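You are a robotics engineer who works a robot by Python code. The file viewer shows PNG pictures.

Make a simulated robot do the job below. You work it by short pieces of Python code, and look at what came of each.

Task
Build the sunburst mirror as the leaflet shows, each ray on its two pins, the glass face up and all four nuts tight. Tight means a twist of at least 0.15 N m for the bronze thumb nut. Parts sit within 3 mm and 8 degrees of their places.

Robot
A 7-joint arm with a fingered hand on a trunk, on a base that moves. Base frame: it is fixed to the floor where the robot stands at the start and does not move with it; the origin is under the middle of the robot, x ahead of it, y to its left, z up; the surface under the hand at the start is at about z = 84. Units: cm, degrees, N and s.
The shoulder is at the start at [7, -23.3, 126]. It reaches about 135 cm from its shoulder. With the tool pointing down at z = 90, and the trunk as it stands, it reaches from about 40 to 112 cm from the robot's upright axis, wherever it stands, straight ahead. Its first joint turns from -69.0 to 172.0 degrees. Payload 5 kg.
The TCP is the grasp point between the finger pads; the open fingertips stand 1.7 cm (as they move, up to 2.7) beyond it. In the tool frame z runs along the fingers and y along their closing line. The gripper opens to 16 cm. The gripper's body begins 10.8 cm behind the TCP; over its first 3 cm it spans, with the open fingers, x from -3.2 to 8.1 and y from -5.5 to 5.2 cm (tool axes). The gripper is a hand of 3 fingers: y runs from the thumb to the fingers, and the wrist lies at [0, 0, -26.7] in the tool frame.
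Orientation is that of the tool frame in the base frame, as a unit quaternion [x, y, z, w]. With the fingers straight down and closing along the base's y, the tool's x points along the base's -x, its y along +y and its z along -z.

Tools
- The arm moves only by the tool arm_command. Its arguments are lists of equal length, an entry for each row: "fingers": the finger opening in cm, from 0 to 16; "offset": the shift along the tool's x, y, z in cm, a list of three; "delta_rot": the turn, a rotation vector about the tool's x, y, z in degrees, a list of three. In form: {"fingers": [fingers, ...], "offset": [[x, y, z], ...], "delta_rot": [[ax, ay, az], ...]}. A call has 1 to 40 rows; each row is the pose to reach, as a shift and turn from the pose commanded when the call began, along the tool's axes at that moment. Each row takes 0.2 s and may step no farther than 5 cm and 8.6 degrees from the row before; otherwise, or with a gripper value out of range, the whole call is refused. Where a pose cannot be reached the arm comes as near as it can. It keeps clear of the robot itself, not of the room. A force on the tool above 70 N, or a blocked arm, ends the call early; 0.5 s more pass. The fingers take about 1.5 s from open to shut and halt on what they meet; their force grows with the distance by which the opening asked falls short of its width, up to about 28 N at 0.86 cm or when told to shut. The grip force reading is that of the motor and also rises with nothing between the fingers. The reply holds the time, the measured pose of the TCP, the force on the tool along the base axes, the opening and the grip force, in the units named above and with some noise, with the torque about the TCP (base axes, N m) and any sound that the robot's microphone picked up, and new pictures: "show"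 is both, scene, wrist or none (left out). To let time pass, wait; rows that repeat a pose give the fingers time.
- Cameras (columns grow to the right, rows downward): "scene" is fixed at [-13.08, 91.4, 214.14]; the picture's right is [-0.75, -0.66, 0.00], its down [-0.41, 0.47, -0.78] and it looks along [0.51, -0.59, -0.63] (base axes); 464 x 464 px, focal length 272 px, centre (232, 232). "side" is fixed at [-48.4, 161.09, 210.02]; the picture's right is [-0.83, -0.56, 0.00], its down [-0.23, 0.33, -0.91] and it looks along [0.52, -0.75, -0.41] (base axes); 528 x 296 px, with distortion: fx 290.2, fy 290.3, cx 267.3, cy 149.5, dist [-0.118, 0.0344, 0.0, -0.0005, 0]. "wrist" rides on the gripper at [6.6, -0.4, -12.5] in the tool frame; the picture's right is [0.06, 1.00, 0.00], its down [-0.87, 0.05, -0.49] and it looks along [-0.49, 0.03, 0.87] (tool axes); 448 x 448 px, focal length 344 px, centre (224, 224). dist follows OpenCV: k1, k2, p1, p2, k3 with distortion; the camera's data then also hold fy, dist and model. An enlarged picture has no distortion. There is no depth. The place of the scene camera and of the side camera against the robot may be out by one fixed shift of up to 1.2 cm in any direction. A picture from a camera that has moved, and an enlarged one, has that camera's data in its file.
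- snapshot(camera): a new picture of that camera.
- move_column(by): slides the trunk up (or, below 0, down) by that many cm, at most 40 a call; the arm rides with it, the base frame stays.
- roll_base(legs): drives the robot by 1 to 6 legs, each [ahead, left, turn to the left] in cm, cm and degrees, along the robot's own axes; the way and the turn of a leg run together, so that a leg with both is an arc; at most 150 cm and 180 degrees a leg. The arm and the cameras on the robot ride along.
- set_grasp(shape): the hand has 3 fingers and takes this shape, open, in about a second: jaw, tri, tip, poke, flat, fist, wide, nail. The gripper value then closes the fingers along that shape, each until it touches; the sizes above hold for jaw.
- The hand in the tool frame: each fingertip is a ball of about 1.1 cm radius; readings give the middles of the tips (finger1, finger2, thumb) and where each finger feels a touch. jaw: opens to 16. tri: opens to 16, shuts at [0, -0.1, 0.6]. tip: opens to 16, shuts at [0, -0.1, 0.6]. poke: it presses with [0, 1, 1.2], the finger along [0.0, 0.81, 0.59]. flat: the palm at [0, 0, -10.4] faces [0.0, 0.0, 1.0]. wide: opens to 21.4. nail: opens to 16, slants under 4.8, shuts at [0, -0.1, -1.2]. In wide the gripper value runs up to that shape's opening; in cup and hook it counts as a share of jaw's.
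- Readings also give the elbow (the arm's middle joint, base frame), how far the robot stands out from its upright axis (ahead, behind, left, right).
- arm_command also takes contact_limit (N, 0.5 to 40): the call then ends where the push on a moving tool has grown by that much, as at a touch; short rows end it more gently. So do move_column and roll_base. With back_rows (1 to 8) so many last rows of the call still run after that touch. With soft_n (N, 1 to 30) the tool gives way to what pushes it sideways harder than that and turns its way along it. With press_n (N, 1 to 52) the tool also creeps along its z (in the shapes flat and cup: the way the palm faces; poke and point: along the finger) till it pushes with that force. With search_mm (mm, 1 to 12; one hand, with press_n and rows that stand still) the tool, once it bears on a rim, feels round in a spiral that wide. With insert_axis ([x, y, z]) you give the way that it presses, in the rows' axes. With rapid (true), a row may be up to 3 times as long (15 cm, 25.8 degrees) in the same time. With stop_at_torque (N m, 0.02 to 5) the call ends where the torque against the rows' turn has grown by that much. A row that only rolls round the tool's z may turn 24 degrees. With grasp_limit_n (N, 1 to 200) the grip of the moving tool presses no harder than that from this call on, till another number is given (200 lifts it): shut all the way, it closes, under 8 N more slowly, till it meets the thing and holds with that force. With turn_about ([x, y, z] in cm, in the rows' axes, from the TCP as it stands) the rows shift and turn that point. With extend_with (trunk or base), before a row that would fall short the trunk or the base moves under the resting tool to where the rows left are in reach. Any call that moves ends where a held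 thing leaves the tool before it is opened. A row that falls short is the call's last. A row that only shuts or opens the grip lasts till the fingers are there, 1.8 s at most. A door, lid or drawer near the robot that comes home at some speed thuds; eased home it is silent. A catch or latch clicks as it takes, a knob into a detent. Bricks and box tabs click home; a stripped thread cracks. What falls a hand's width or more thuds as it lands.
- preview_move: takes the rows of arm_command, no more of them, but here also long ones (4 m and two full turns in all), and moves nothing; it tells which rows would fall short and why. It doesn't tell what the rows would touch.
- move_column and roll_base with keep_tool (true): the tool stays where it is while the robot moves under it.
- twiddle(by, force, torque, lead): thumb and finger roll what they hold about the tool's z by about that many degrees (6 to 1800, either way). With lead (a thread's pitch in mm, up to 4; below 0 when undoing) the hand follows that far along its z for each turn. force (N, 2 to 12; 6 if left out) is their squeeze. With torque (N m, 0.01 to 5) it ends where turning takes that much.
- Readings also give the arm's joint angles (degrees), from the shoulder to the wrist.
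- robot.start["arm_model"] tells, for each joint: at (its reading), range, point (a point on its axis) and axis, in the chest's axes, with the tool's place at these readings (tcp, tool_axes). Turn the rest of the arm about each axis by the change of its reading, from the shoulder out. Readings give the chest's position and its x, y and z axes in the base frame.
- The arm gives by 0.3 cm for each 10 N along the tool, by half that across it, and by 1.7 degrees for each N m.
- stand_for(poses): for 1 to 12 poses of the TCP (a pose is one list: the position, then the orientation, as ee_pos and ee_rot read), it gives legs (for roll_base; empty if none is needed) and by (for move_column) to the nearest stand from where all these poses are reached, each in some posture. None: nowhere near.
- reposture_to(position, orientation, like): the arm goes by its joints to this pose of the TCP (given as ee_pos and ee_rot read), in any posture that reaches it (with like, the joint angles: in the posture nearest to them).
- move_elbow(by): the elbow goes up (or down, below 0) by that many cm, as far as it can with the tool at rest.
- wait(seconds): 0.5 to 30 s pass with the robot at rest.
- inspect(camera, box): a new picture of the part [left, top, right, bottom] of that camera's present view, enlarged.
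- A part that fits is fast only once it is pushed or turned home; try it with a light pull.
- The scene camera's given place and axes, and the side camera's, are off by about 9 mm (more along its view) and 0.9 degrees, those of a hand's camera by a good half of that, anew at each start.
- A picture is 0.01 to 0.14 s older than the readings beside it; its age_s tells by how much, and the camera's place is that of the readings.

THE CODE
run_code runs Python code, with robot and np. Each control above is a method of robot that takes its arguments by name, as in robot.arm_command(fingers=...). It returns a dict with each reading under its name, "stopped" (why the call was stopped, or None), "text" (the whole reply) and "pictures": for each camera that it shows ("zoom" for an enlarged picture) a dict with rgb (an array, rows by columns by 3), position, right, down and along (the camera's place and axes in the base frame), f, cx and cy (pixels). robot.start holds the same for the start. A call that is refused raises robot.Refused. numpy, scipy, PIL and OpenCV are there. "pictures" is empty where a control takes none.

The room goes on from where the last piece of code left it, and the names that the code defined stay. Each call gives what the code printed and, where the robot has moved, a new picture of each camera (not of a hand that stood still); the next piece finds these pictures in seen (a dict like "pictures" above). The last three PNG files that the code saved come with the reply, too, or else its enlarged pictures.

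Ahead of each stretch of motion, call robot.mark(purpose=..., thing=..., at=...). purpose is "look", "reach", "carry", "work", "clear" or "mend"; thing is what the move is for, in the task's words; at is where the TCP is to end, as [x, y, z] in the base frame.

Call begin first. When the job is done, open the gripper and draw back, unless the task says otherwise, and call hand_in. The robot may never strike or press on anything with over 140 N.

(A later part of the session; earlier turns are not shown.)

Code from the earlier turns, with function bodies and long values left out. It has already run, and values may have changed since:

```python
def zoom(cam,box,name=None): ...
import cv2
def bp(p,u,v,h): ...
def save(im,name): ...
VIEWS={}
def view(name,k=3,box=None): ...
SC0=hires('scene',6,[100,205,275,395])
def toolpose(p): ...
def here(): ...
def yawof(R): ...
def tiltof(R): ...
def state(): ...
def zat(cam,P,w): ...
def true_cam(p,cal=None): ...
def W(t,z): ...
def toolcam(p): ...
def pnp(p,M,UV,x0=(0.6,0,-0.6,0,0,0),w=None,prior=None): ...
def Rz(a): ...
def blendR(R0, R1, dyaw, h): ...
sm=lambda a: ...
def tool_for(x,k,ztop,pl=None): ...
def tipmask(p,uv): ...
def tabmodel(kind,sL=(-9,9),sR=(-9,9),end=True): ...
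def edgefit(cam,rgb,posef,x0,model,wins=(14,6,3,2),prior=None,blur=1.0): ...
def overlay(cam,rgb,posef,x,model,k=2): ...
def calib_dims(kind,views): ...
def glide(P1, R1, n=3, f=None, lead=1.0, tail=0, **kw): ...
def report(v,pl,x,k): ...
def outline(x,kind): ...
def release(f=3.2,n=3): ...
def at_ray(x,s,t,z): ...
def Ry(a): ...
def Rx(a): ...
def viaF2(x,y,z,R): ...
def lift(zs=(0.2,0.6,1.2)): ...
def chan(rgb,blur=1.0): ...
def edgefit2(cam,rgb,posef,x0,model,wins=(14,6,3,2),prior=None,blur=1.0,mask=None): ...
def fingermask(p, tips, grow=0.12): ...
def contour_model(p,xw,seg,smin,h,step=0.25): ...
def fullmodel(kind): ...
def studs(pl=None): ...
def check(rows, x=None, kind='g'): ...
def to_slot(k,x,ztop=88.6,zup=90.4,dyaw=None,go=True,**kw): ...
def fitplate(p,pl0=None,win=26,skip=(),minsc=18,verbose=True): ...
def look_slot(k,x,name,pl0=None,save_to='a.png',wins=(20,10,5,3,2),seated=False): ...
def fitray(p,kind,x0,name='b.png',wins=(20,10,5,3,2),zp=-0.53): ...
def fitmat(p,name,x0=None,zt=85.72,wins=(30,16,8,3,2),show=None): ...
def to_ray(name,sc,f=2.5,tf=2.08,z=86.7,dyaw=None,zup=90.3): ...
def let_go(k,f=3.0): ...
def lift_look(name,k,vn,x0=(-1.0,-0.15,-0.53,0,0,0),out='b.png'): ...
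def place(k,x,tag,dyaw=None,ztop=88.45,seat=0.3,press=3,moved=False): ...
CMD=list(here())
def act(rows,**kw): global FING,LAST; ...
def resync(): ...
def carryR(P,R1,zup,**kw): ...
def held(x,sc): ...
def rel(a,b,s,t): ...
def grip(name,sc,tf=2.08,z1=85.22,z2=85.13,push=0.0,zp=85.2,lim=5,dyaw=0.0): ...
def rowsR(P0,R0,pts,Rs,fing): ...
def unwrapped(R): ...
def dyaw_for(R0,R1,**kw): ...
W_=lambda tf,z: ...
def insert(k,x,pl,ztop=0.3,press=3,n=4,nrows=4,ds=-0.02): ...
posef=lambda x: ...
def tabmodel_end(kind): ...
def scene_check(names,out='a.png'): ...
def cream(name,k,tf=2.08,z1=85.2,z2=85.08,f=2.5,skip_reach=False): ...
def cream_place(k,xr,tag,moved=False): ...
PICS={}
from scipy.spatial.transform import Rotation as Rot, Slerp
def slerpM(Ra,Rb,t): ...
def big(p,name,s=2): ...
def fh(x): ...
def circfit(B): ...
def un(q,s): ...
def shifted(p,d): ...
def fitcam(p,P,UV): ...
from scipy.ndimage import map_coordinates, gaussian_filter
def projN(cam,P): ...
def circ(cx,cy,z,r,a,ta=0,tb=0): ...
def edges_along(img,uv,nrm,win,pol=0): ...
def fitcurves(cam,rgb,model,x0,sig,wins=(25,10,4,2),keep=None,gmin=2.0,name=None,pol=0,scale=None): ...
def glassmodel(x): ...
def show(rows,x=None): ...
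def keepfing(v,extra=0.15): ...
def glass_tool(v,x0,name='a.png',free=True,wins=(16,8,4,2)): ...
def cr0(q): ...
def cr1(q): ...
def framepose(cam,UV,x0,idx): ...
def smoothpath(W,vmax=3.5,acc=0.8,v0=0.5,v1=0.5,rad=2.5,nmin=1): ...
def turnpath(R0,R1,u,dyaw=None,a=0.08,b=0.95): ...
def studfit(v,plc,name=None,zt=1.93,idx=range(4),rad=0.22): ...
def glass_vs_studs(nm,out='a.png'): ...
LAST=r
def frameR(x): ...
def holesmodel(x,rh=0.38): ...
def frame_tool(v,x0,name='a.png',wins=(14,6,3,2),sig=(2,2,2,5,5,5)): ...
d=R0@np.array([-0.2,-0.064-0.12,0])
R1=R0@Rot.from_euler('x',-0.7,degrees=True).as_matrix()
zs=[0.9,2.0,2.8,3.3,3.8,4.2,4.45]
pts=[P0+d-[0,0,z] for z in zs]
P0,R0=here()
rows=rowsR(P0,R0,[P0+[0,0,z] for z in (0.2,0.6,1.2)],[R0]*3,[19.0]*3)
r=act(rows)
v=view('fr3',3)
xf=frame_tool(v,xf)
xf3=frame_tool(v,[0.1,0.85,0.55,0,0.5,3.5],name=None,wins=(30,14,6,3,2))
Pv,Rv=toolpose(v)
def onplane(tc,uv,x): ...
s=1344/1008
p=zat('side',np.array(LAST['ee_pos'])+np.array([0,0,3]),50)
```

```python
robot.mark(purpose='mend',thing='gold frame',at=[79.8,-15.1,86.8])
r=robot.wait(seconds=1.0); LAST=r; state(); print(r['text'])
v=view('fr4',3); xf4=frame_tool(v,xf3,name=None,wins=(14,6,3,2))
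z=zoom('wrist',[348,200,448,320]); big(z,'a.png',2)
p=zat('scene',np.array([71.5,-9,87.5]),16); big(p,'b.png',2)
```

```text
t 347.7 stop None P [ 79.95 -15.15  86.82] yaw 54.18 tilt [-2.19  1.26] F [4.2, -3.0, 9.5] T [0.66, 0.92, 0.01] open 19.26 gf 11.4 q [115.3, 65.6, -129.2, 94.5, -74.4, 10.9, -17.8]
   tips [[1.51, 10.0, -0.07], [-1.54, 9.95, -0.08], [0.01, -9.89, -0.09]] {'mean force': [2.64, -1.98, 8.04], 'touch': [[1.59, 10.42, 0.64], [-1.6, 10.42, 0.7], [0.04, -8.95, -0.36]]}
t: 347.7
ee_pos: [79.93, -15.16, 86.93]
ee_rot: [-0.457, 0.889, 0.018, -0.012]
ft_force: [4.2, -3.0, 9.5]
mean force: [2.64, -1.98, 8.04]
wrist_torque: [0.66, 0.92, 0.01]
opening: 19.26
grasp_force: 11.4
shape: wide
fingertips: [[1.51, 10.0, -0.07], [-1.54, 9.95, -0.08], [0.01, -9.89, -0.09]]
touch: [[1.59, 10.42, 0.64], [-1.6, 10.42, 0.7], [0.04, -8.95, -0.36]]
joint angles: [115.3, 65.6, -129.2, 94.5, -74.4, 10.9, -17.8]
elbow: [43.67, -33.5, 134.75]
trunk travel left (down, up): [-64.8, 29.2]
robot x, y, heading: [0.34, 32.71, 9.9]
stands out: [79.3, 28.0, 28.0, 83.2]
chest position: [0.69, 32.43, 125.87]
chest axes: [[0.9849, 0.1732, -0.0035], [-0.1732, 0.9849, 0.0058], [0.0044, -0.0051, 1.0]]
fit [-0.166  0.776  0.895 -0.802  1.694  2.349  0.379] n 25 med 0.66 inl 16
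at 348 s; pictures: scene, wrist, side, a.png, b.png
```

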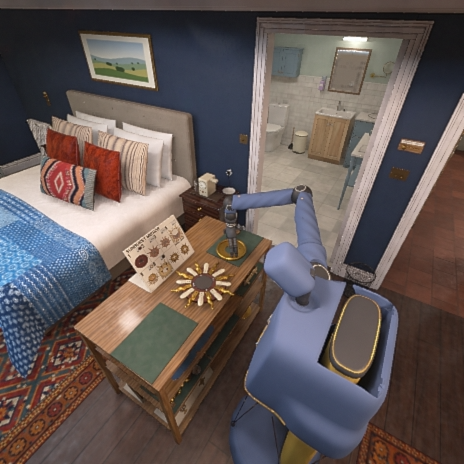

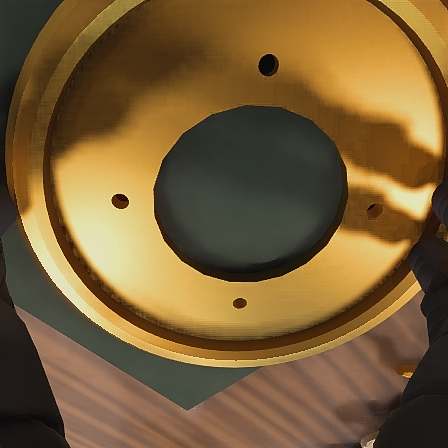

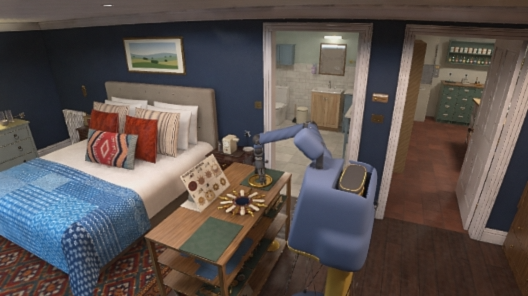

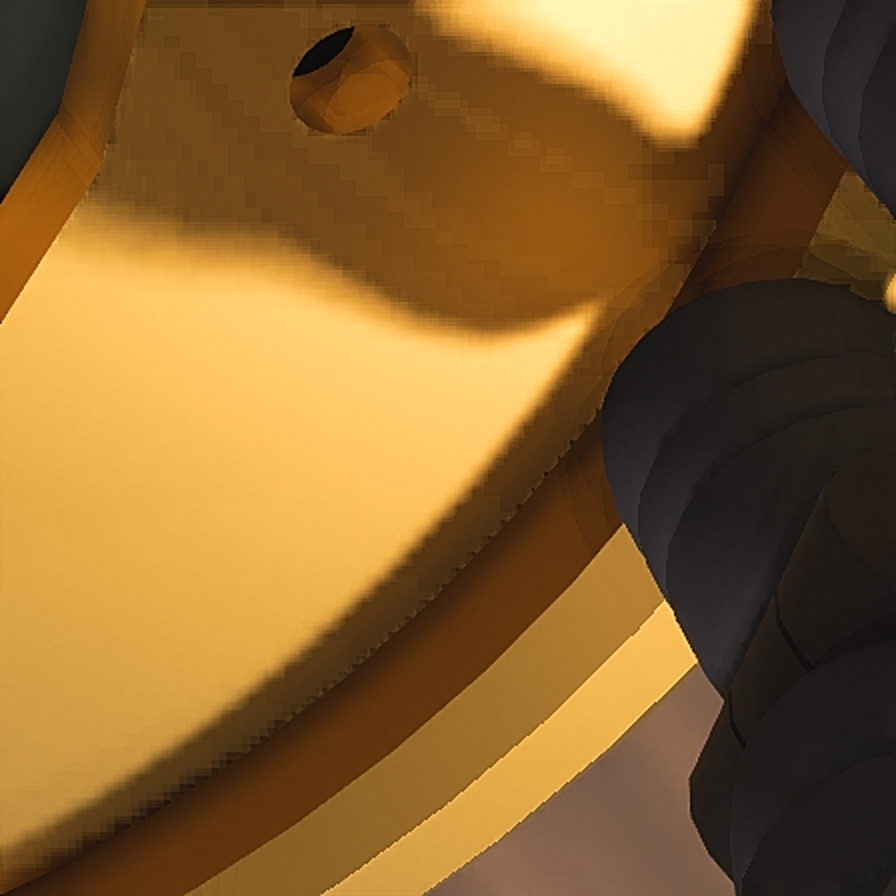

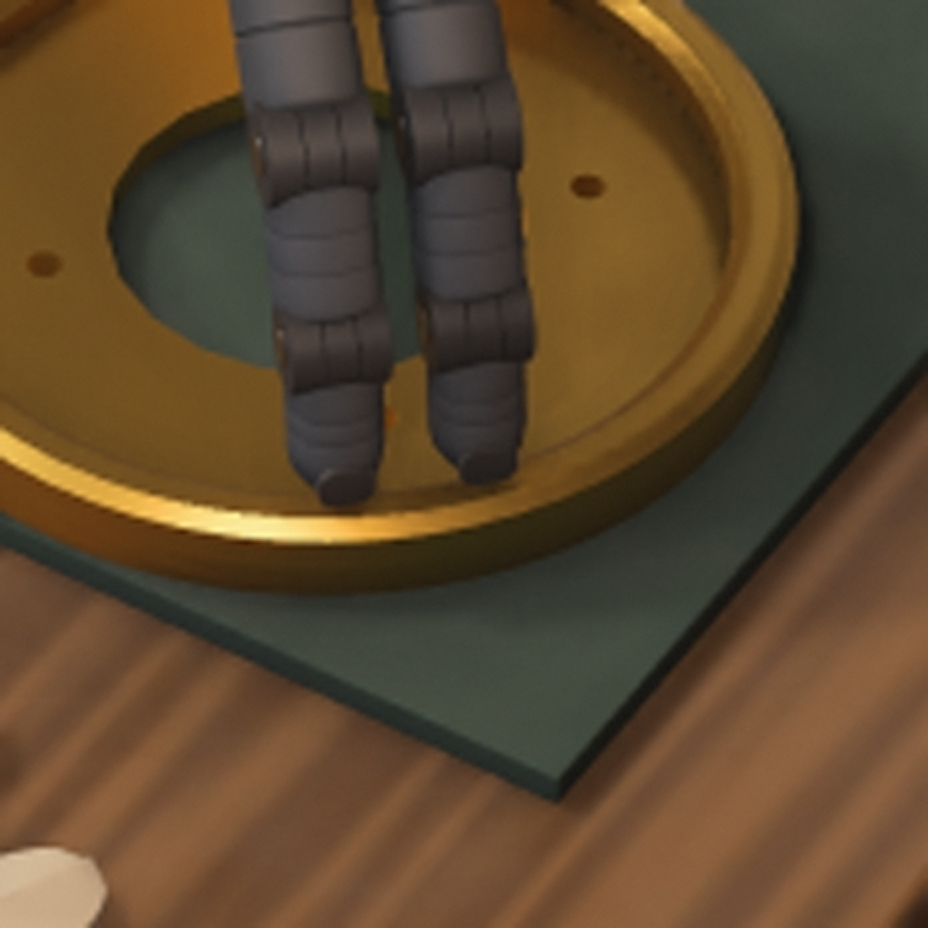

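```python
xf4=frame_tool(v,[0.03,1.45,1.05,0,0.7,3.3],name='a.png',wins=(30,14,6,3,2))
Pv,Rv=toolpose(v); print('frame centre',Pv+Rv@xf4[:3],'normal',Rv@frameR(xf4)[:,2])
def inframe(p,x):
    q=frameR(x).T@(np.array(p)-x[:3]); return [round(float(np.hypot(q[0],q[1])),2),round(float(-q[2]),2)]
for nm,x,tips,touch in (('grip',[0.036,0.038,-0.366,-0.118,0.673,0.546],[[1.42,11.21,-0.84],[-1.45,11.18,-0.78],[-0.06,-11.4,-1.02]],[[1.41,10.21,-1.34],[-1.44,10.15,-1.31],[0.02,-10.31,-1.53]]),
  ('lift',xf3,[[1.46,10.67,-0.55],[-1.49,10.74,-0.51],[0.04,-10.49,-0.45]],[[1.55,10.54,0.38],[-1.43,10.59,0.42],[0.07,-9.4,-0.89]]),
  ('now',xf4,LAST['fingertips'],LAST['touch'])):
    x=np.array(x); print(nm,'tips (r,h over floor)',[inframe(p,x) for p in tips],'touch',[inframe(p,x) for p in touch])
p=zat('side',np.array([71.5,-9,89]),20); big(p,'b.png',2)
im=VIEWS['start']['rgb']; save(np.hstack([cv2.resize(im[480:900,0:240],None,fx=2.2,fy=2.2),cv2.resize(im[480:900,1104:1344],None,fx=2.2,fy=2.2)]),'c.png')
```

```text
fit [ 0.059  1.441  1.114 -0.18   0.45   3.571  0.39 ] n 120 med 0.07 inl 119
frame centre [ 78.709 -14.329  85.77 ] normal [ 0.017 -0.008 -1.   ]
grip tips (r,h over floor) [[11.25, 0.6], [11.24, 0.5], [11.44, 0.54]] touch [[10.25, 1.09], [10.21, 1.02], [10.36, 1.07]]
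lift tips (r,h over floor) [[9.84, 1.97], [9.93, 1.9], [11.37, 0.44]] touch [[9.79, 1.04], [9.84, 0.96], [10.31, 0.96]]
now tips (r,h over floor) [[8.59, 1.73], [8.57, 1.71], [11.38, 0.5]] touch [[9.06, 1.04], [9.09, 0.96], [10.46, 0.82]]
at 348 s; pictures: a.png, b.png, c.png
```

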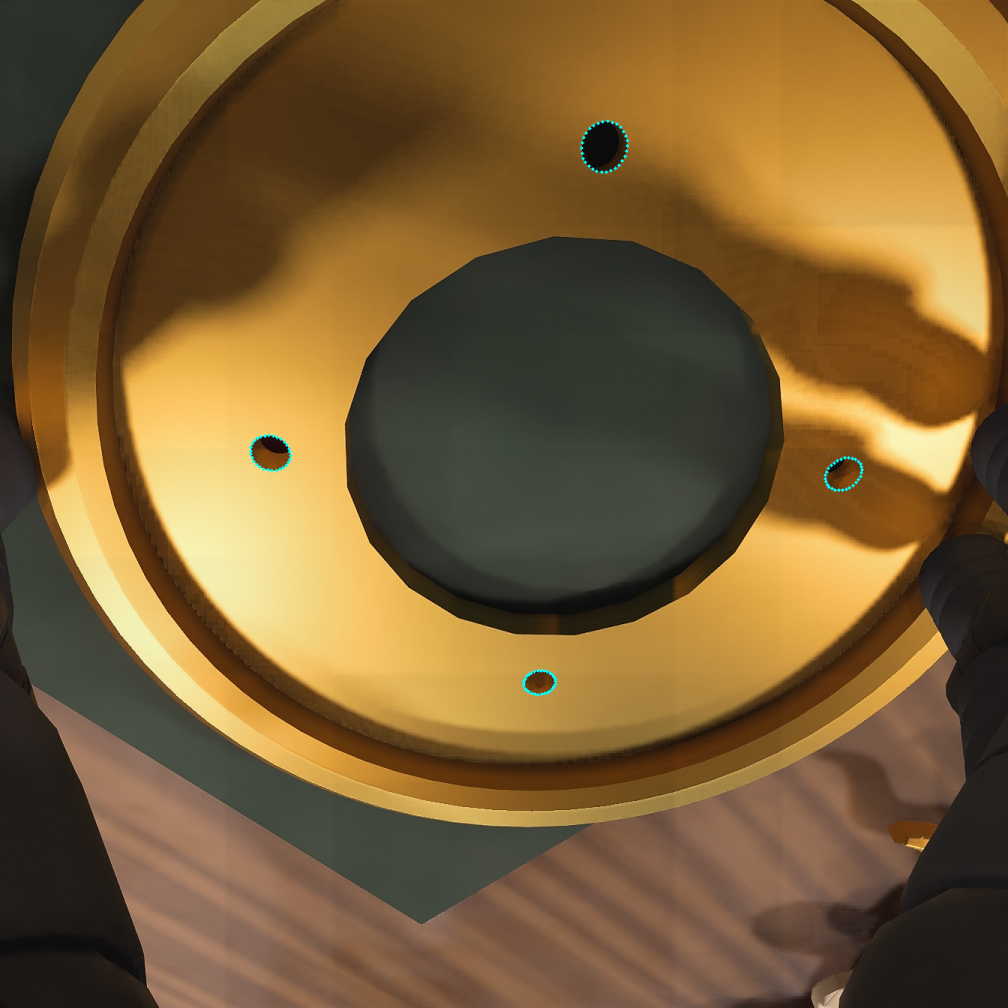

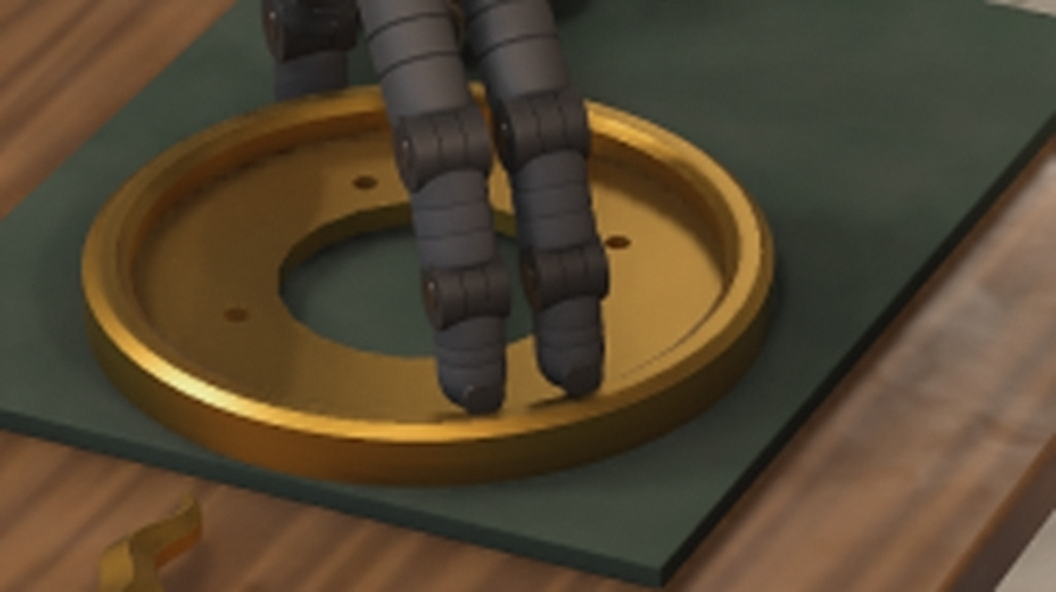

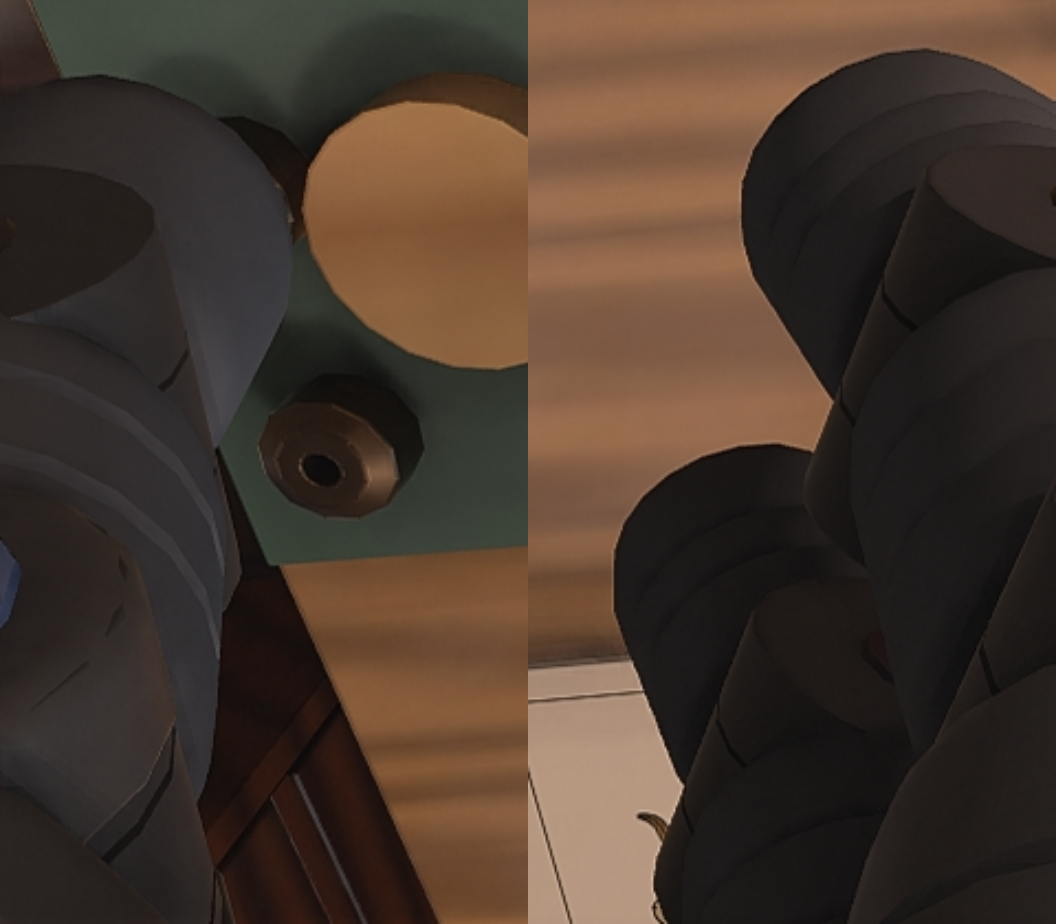

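```python
P0,R0=here(); print(P0,tiltof(R0),CMD[0],tiltof(CMD[1]))
offs=[[0,0,-0.5],[0,0.2,-0.85],[0.03,0.7,-0.95],[0.05,1.2,-0.8]]
robot.mark(purpose='mend',thing='gold frame',at=[78.7,-14.3,85.3])
r=act(dict(fingers=[19.8,20.7,21.4,21.4],offset=offs,delta_rot=[[0,0,0]]*4)); state()
v=view('fr5',3); xf5=frame_tool(v,[0,0.3,1.75,0,0.5,0.7],name='a.png',wins=(40,20,8,3,2))
Pv,Rv=toolpose(v); print('frame centre',Pv+Rv@xf5[:3],'normal',Rv@frameR(xf5)[:,2])
```

```text
[ 79.954 -15.149  86.819] [-2.186  1.256] [ 79.842 -15.097  86.541] [-0.836  0.406]
t 349.0 stop None P [ 79.03 -14.39  87.25] yaw 54.37 tilt [-0.88  0.16] F [0.5, 0.0, 0.5] T [0.01, -0.01, 0.02] open 21.39 gf 0.0 q [118.0, 66.2, -131.0, 98.1, -74.2, 8.9, -15.3]
   tips [[1.48, 11.86, -1.2], [-1.47, 11.79, -1.2], [0.0, -11.89, -1.5]] {}
fit [0.059 0.38  1.62  0.011 0.689 0.637 0.39 ] n 120 med 0.08 inl 119
frame centre [ 78.659 -14.208  85.637] normal [ 0.001  0.006 -1.   ]
at 349 s; pictures: scene, wrist, side, a.png
```

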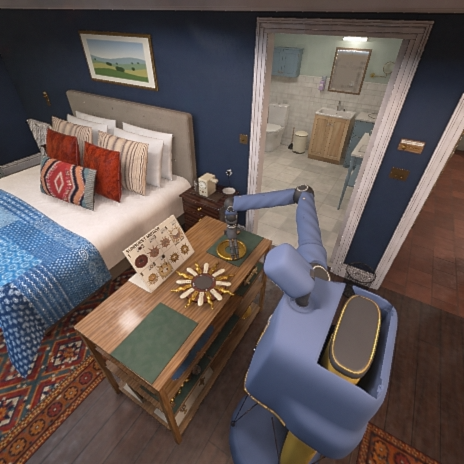

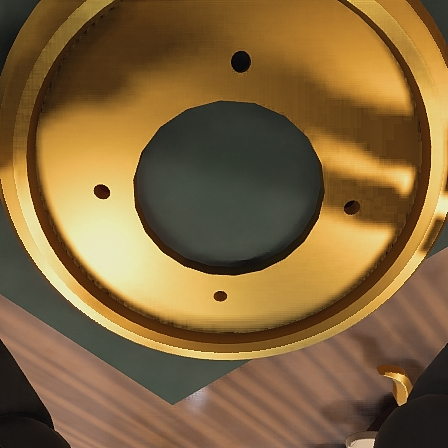

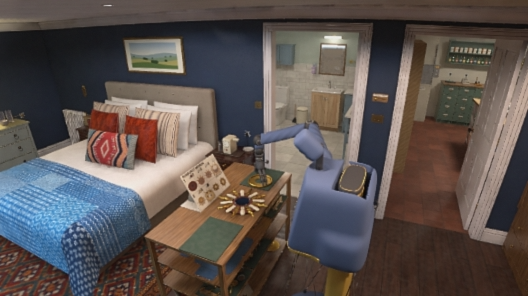

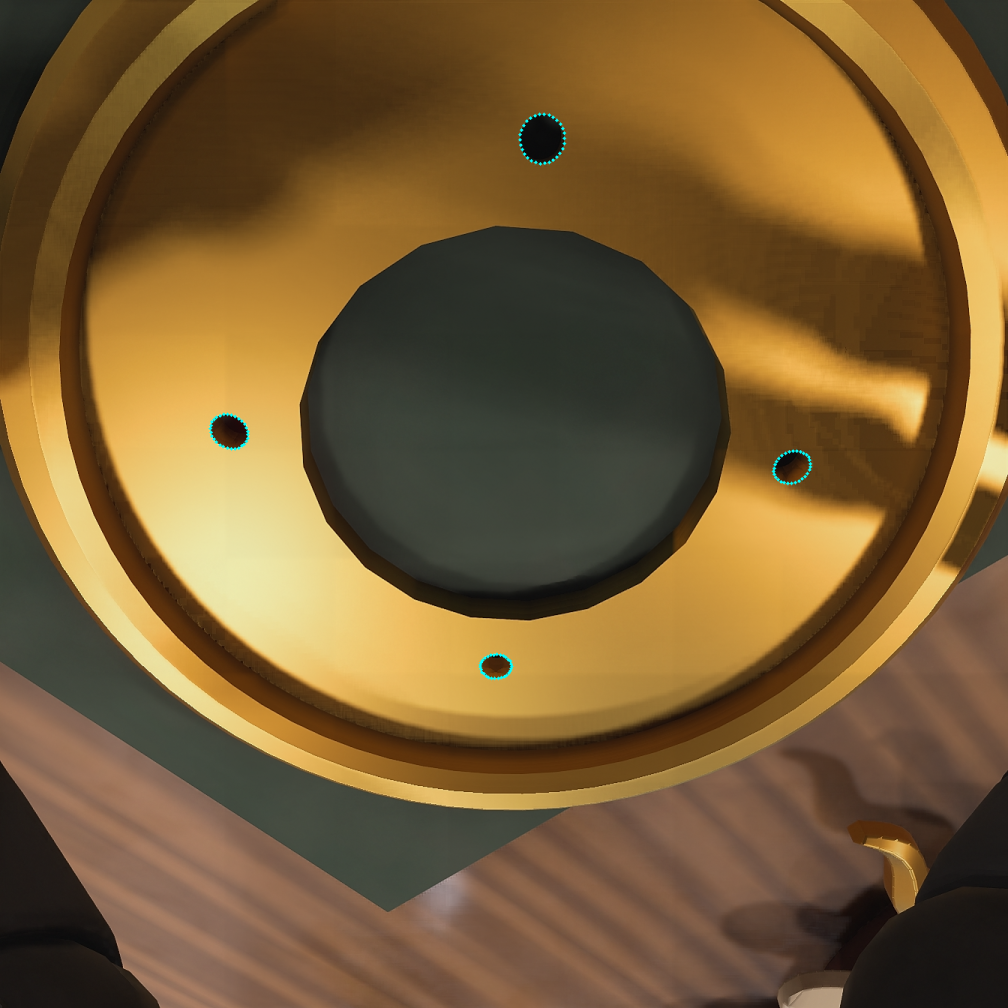

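```python
P0,R0=here()
d=R0@np.array([0.06,0.38-0.08,0]); d[2]=0
zs=[0.25,0.9,1.5,1.95,2.18]
rows=rowsR(P0,R0,[P0+d-[0,0,z] for z in zs],[R0]*len(zs),[21.4]*len(zs))
r=act(rows,contact_limit=6); state()
if not r['stopped']:
    r=act(dict(fingers=[0.0]*2,offset=[[0,0,0]]*2,delta_rot=[[0,0,0]]*2),grasp_limit_n=6); state()
v=view('fr6',3); xf=frame_tool(v,[0,0.05,-0.55,0,0.6,0.6])
print('tips',[inframe(p,xf) for p in LAST['fingertips']],'touch',[inframe(p,xf) for p in LAST['touch'] if p is not None])
PICS['g2side']=p=zat('side',np.array([71,-8.5,88]),20); big(p,'b.png',2)
PICS['g2scene']=p=zat('scene',np.array([71,-8.5,88]),16); big(p,'c.png',2)
```

```text
t 350.5 stop None P [ 78.66 -14.41  85.05] yaw 54.24 tilt [-0.83  0.2 ] F [-0.5, -0.4, 0.1] T [-0.01, -0.01, -0.02] open 21.39 gf 0.1 q [116.0, 66.4, -130.9, 98.2, -72.5, 7.9, -15.0]
   tips [[1.48, 11.86, -1.2], [-1.47, 11.79, -1.2], [0.0, -11.89, -1.5]] {}
t 351.5 stop None P [ 78.68 -14.42  85.08] yaw 54.23 tilt [-0.81  0.23] F [0.4, -0.2, 1.0] T [0.0, -0.01, -0.04] open 20.73 gf 5.7 q [116.0, 66.4, -130.9, 98.1, -72.5, 7.9, -15.0]
   tips [[1.45, 11.36, -0.86], [-1.5, 11.41, -0.86], [-0.06, -11.41, -1.08]] {'mean force': [-0.25, -0.05, 0.71], 'touch': [[1.4, 10.26, -1.42], [-1.37, 10.28, -1.33], [-0.01, -10.26, -1.74]]}
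fit [-0.023  0.135 -0.54  -0.022  0.675  0.712  0.391] n 120 med 0.08 inl 120
tips [[11.32, 0.48], [11.37, 0.44], [11.55, 0.4]] touch [[10.21, 1.02], [10.22, 0.9], [10.41, 1.07]]
at 352 s; pictures: scene, wrist, side, a.png, b.png, c.png
```

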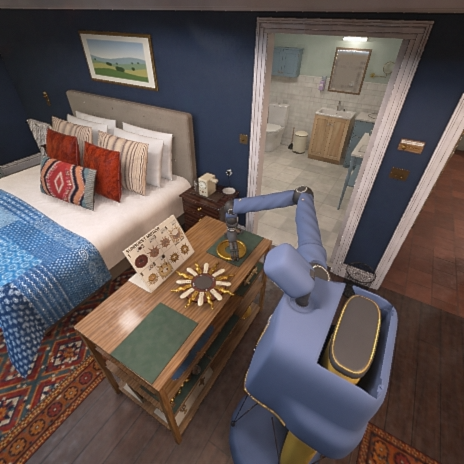

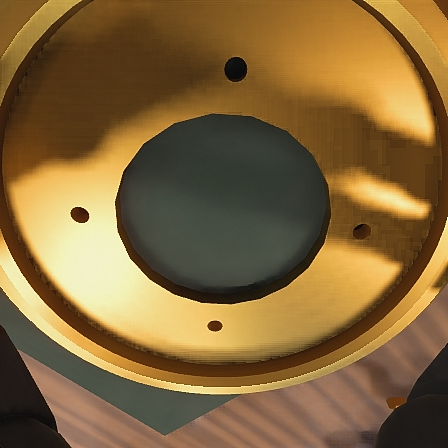

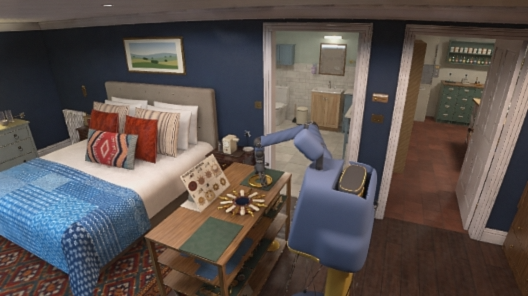

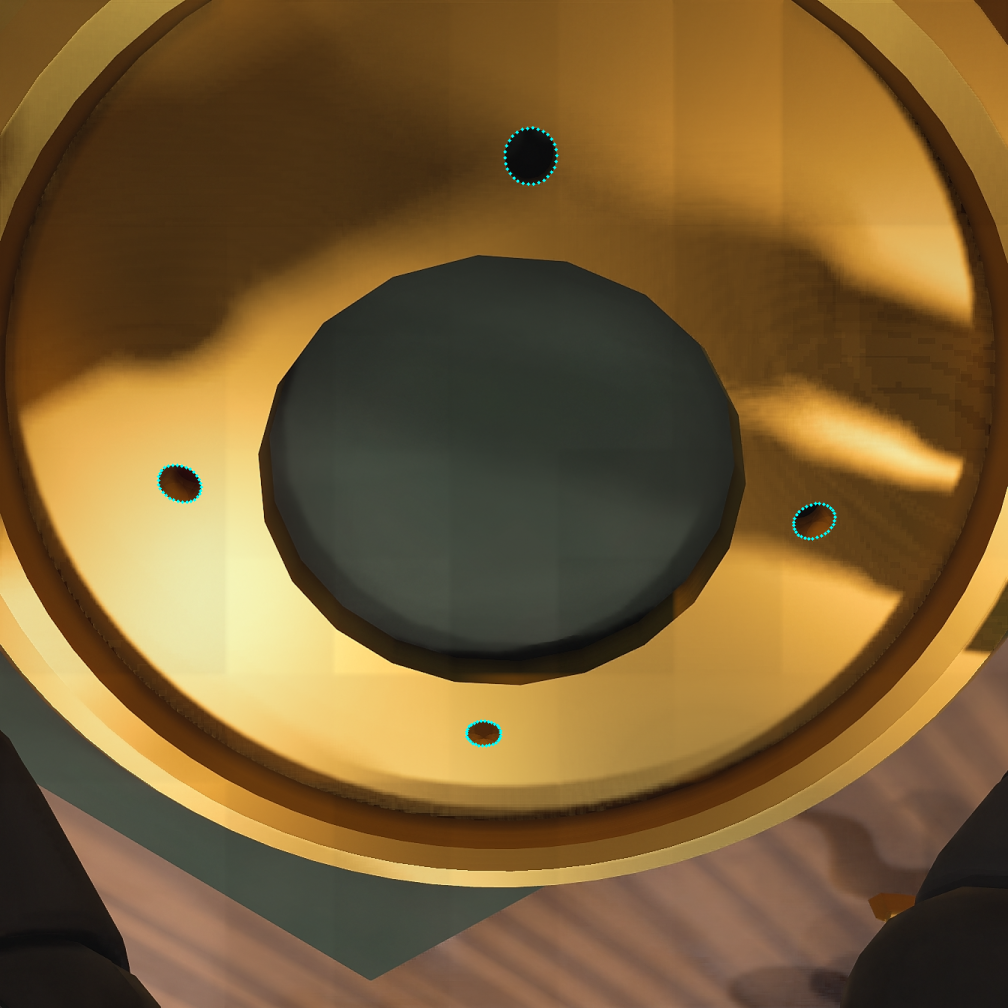

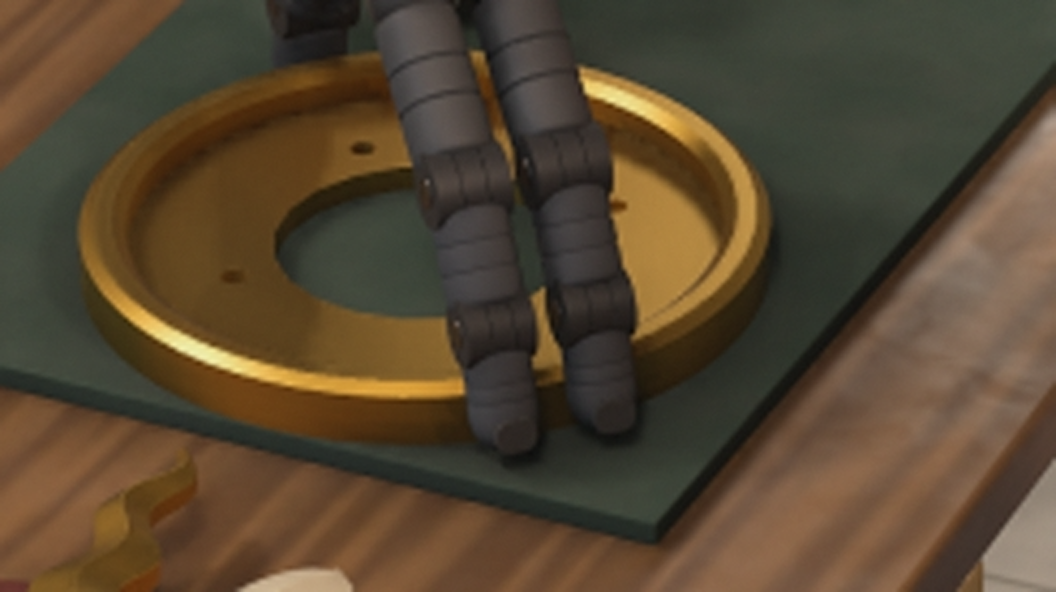

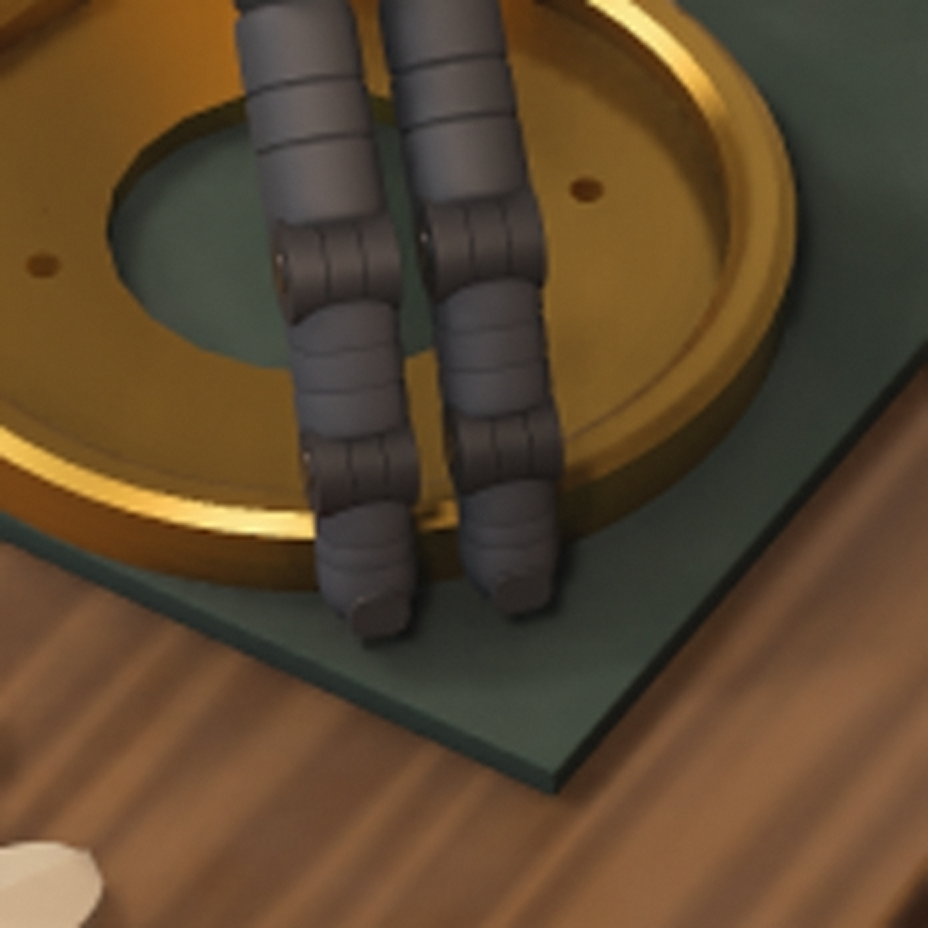

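```python
robot.mark(purpose='carry',thing='gold frame',at=[70.86,19.93,87.5])
P0,R0=here()
rows=rowsR(P0,R0,[P0+[0,0,z] for z in (0.1,0.25,0.4,0.55)],[R0]*4,[0.0]*4)
r=act(rows); state()
v=view('fr7',3); xf=frame_tool(v,xf,wins=(30,14,6,3,2))
print('tips',[inframe(p,xf) for p in LAST['fingertips']],'touch',[inframe(p,xf) for p in LAST['touch'] if p is not None])
p=zat('side',np.array([71,-8.5,88]),20); big(p,'b.png',2)
```

```text
t 352.6 stop None P [ 78.61 -14.4   85.55] yaw 54.22 tilt [-0.83  0.13] F [0.2, -1.1, -1.7] T [0.06, 0.02, -0.02] open 20.59 gf 6.4 q [116.4, 66.5, -130.6, 98.3, -73.1, 8.1, -15.0]
   tips [[1.44, 11.19, -0.81], [-1.47, 11.37, -0.86], [0.05, -11.39, -1.05]] {'touch': [[1.29, 10.21, -0.89], [-1.3, 10.36, -0.87], [-0.13, -10.29, -1.21]]}
fit [-0.046  0.122 -0.036 -0.158  0.679  0.768  0.39 ] n 120 med 0.08 inl 120
tips [[11.15, 0.94], [11.33, 0.96], [11.52, 0.86]] touch [[10.16, 1.01], [10.3, 0.96], [10.43, 1.03]]
at 353 s; pictures: scene, wrist, side, a.png, b.png
```

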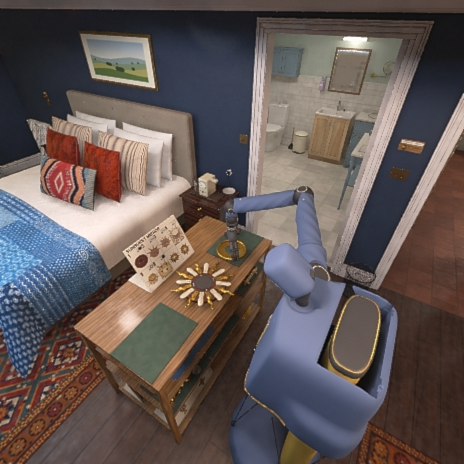

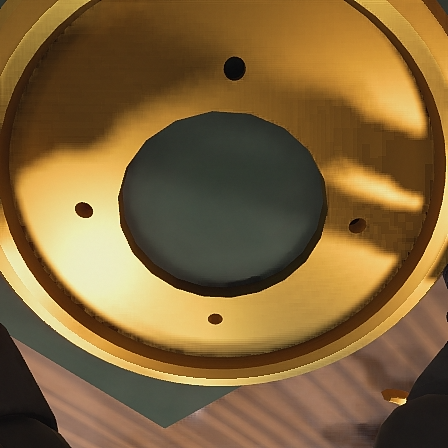

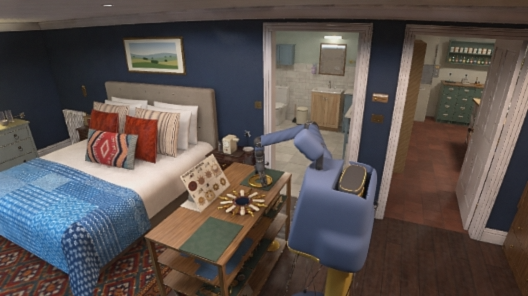

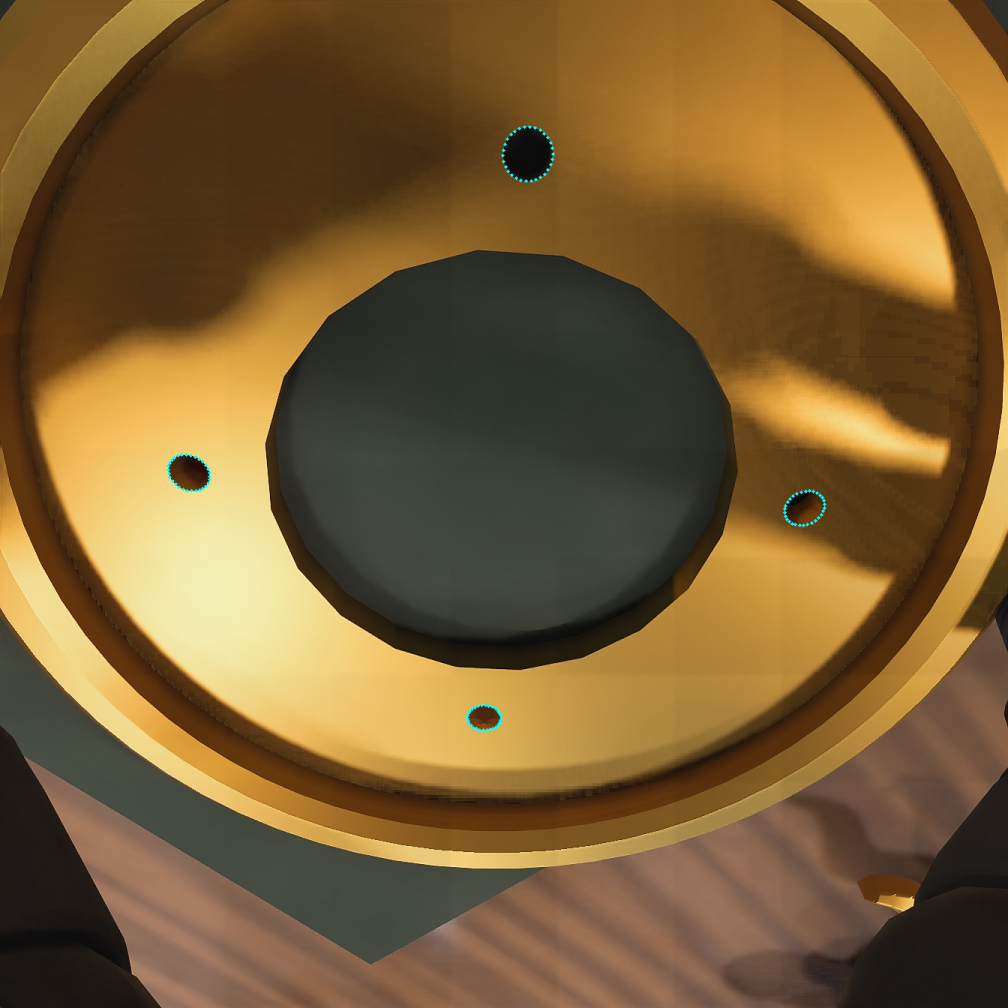

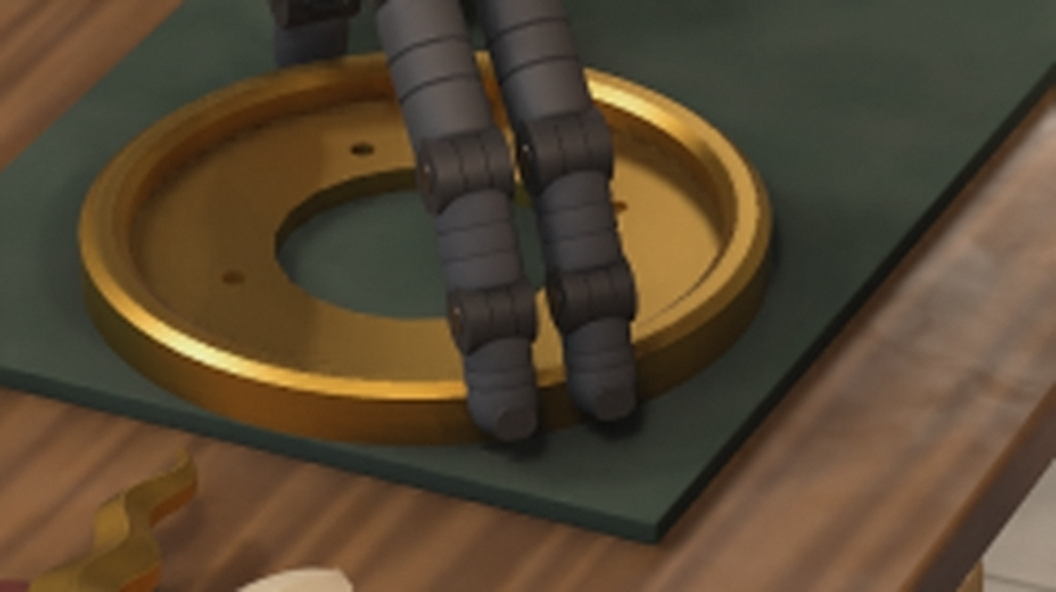

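```python
robot.mark(purpose='mend',thing='gold frame',at=[78.6,-14.4,85.1])
r=robot.wait(seconds=1.0); LAST=r; state()
v=view('fr8',3); xf8=frame_tool(v,xf,wins=(6,3,2),name=None)
```

```text
t 353.6 stop None P [ 78.61 -14.4   85.55] yaw 54.23 tilt [-0.85  0.14] F [-0.2, 0.6, 0.1] T [0.05, 0.04, 0.02] open 20.63 gf 6.1 q [116.4, 66.5, -130.7, 98.3, -73.1, 8.1, -15.0]
   tips [[1.44, 11.19, -0.81], [-1.47, 11.37, -0.86], [0.06, -11.22, -1.2]] {'mean force': [-0.3, 0.21, -0.36], 'touch': [[1.23, 10.25, -0.93], [-1.32, 10.28, -0.79], [-0.14, -10.22, -1.18]]}
fit [-0.051  0.108 -0.029 -0.176  0.674  0.784  0.39 ] n 120 med 0.09 inl 119
at 354 s; pictures: scene, wrist, side, 2642_zoom.png, 2643_zoom.png, 2644_zoom.png
```

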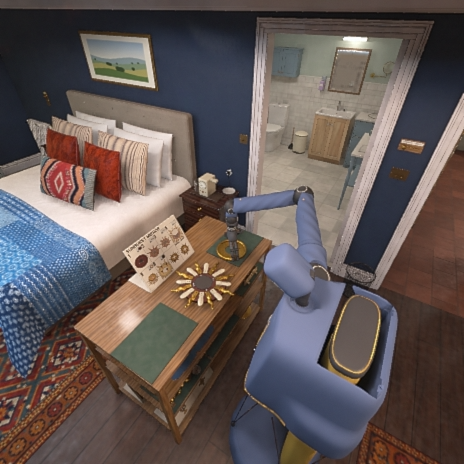

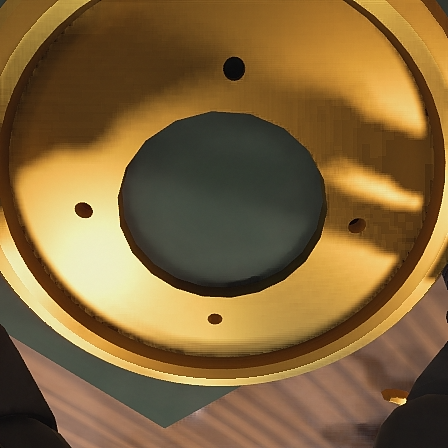

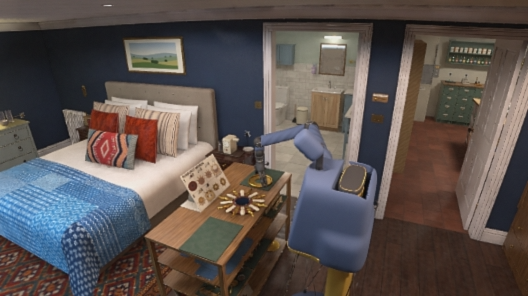

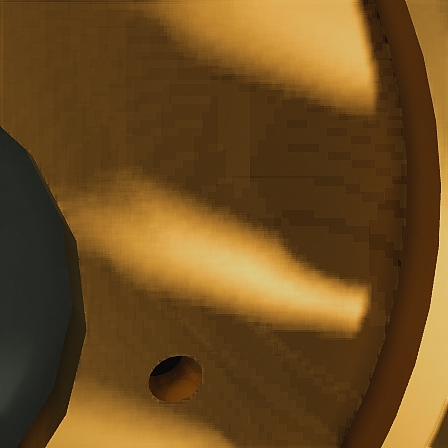

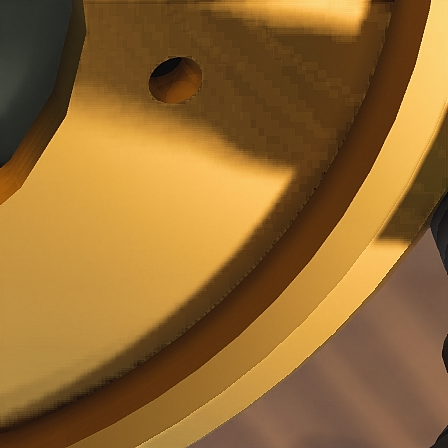

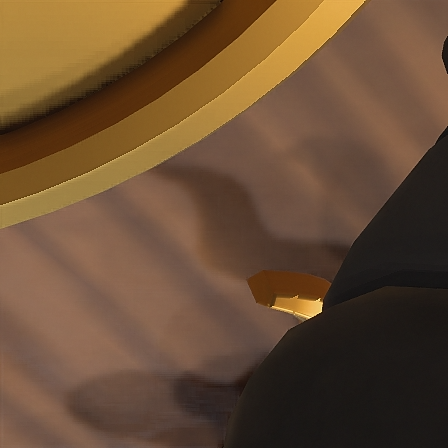

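```python
cam=true_cam(v); s=1344/1008; Pv,Rv=toolpose(v); FC=Pv+Rv@xf8[:3]; print('frame',FC)
im=v['rgb']; save(cv2.resize(im[900:1344,0:800],None,fx=1.4,fy=1.4),'a.png')
def edge_pts(v,a,b,n=20,win=10):
    img=gaussian_filter(v['rgb'].astype(float),(1,1,0)); a=np.array(a,float); b=np.array(b,float)
    uv=a+np.linspace(0,1,n)[:,None]*(b-a); t=(b-a)/np.linalg.norm(b-a); nr=np.tile([t[1],-t[0]],(n,1))
    d,g=edges_along(img,uv,nr,win); return uv+d[:,None]*nr
E=np.array([bp(cam,u,w,FC[2]-0.87) for u,w in edge_pts(v,np.array([45,762])*s,np.array([355,953])*s)])
k=np.polyfit(E[:,1],E[:,0],1); print(k,np.abs(np.polyval(k,E[:,1])-E[:,0]).max())
nfar=np.array([1,-k[0]])/np.hypot(1,k[0]); print('normal angle',np.degrees(np.arctan2(nfar[1],nfar[0])),'dist',(E[5,:2]-FC[:2])@nfar)
print('hole angle',yawof(Rv)+180-xf8[3])
```

```text
frame [ 78.552 -14.293  85.583]
[-0.159 90.988] 0.0049663251346174775
normal angle 9.047633789408156 dist 14.533070618082053
hole angle 234.4030322917685
at 354 s; pictures: a.png
```

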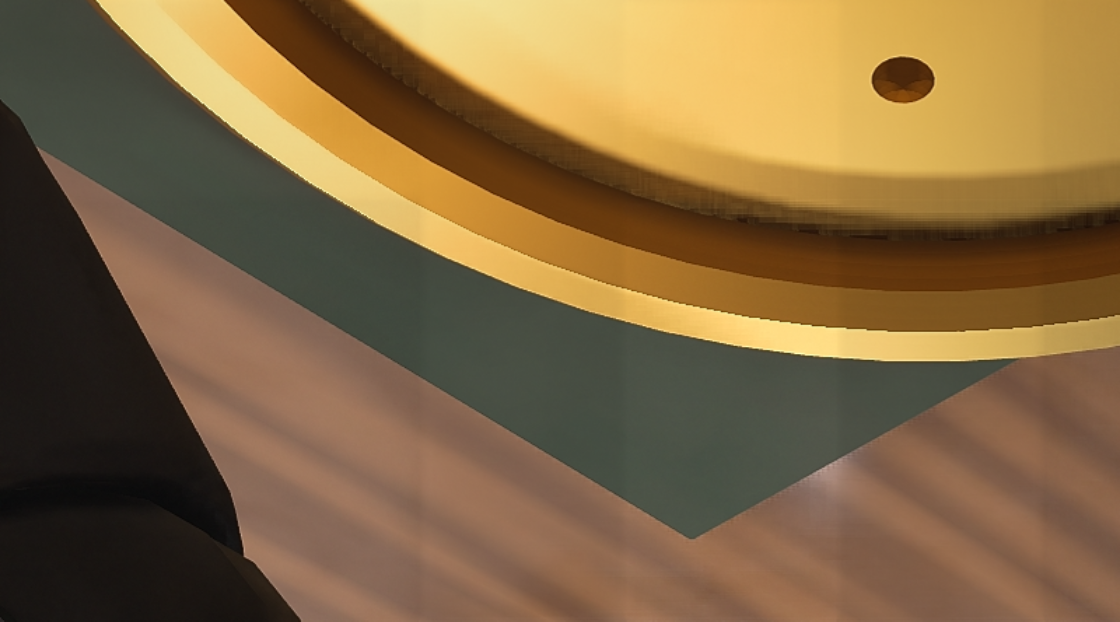

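```python
P0,R0=here(); D=np.r_[nfar*4.8,-0.05]
robot.mark(purpose='mend',thing='gold frame',at=[float(a) for a in P0+D])
ts=[0.1,0.3,0.55,0.78,0.93,1.0]
rows=rowsR(P0,R0,[P0+D*t for t in ts],[R0]*len(ts),[0.0]*len(ts))
r=act(rows); state()
v=view('fr9',3); xf=frame_tool(v,xf8,wins=(30,14,6,3,2))
cam=true_cam(v); Pv,Rv=toolpose(v); FC=Pv+Rv@xf[:3]; print('frame',FC,'dist to far edge',(E[5,:2]-FC[:2])@nfar,'hole angle',yawof(Rv)+180-xf[3])
```

```text
t 355.1 stop None P [ 83.39 -13.68  85.6 ] yaw 54.43 tilt [-1.    0.26] F [-1.7, 0.1, 1.3] T [0.07, 0.09, 0.06] open 20.16 gf 5.5 q [114.2, 61.5, -130.6, 91.5, -71.3, 11.2, -16.8]
   tips [[1.5, 11.08, -0.77], [-1.51, 11.0, -0.72], [0.02, -11.28, -0.94]] {'touch': [[1.35, 10.17, -0.87], [-1.28, 10.02, -0.88], [0.07, -10.23, -1.22]]}
fit [ 0.078 -0.081 -0.875 -0.064 -6.753 10.06   0.524] n 21 med 1.07 inl 10
frame [ 83.421 -13.793  86.471] dist to far edge 9.645498239877313 hole angle 234.49566118161357
at 355 s; pictures: scene, wrist, side, a.png
```

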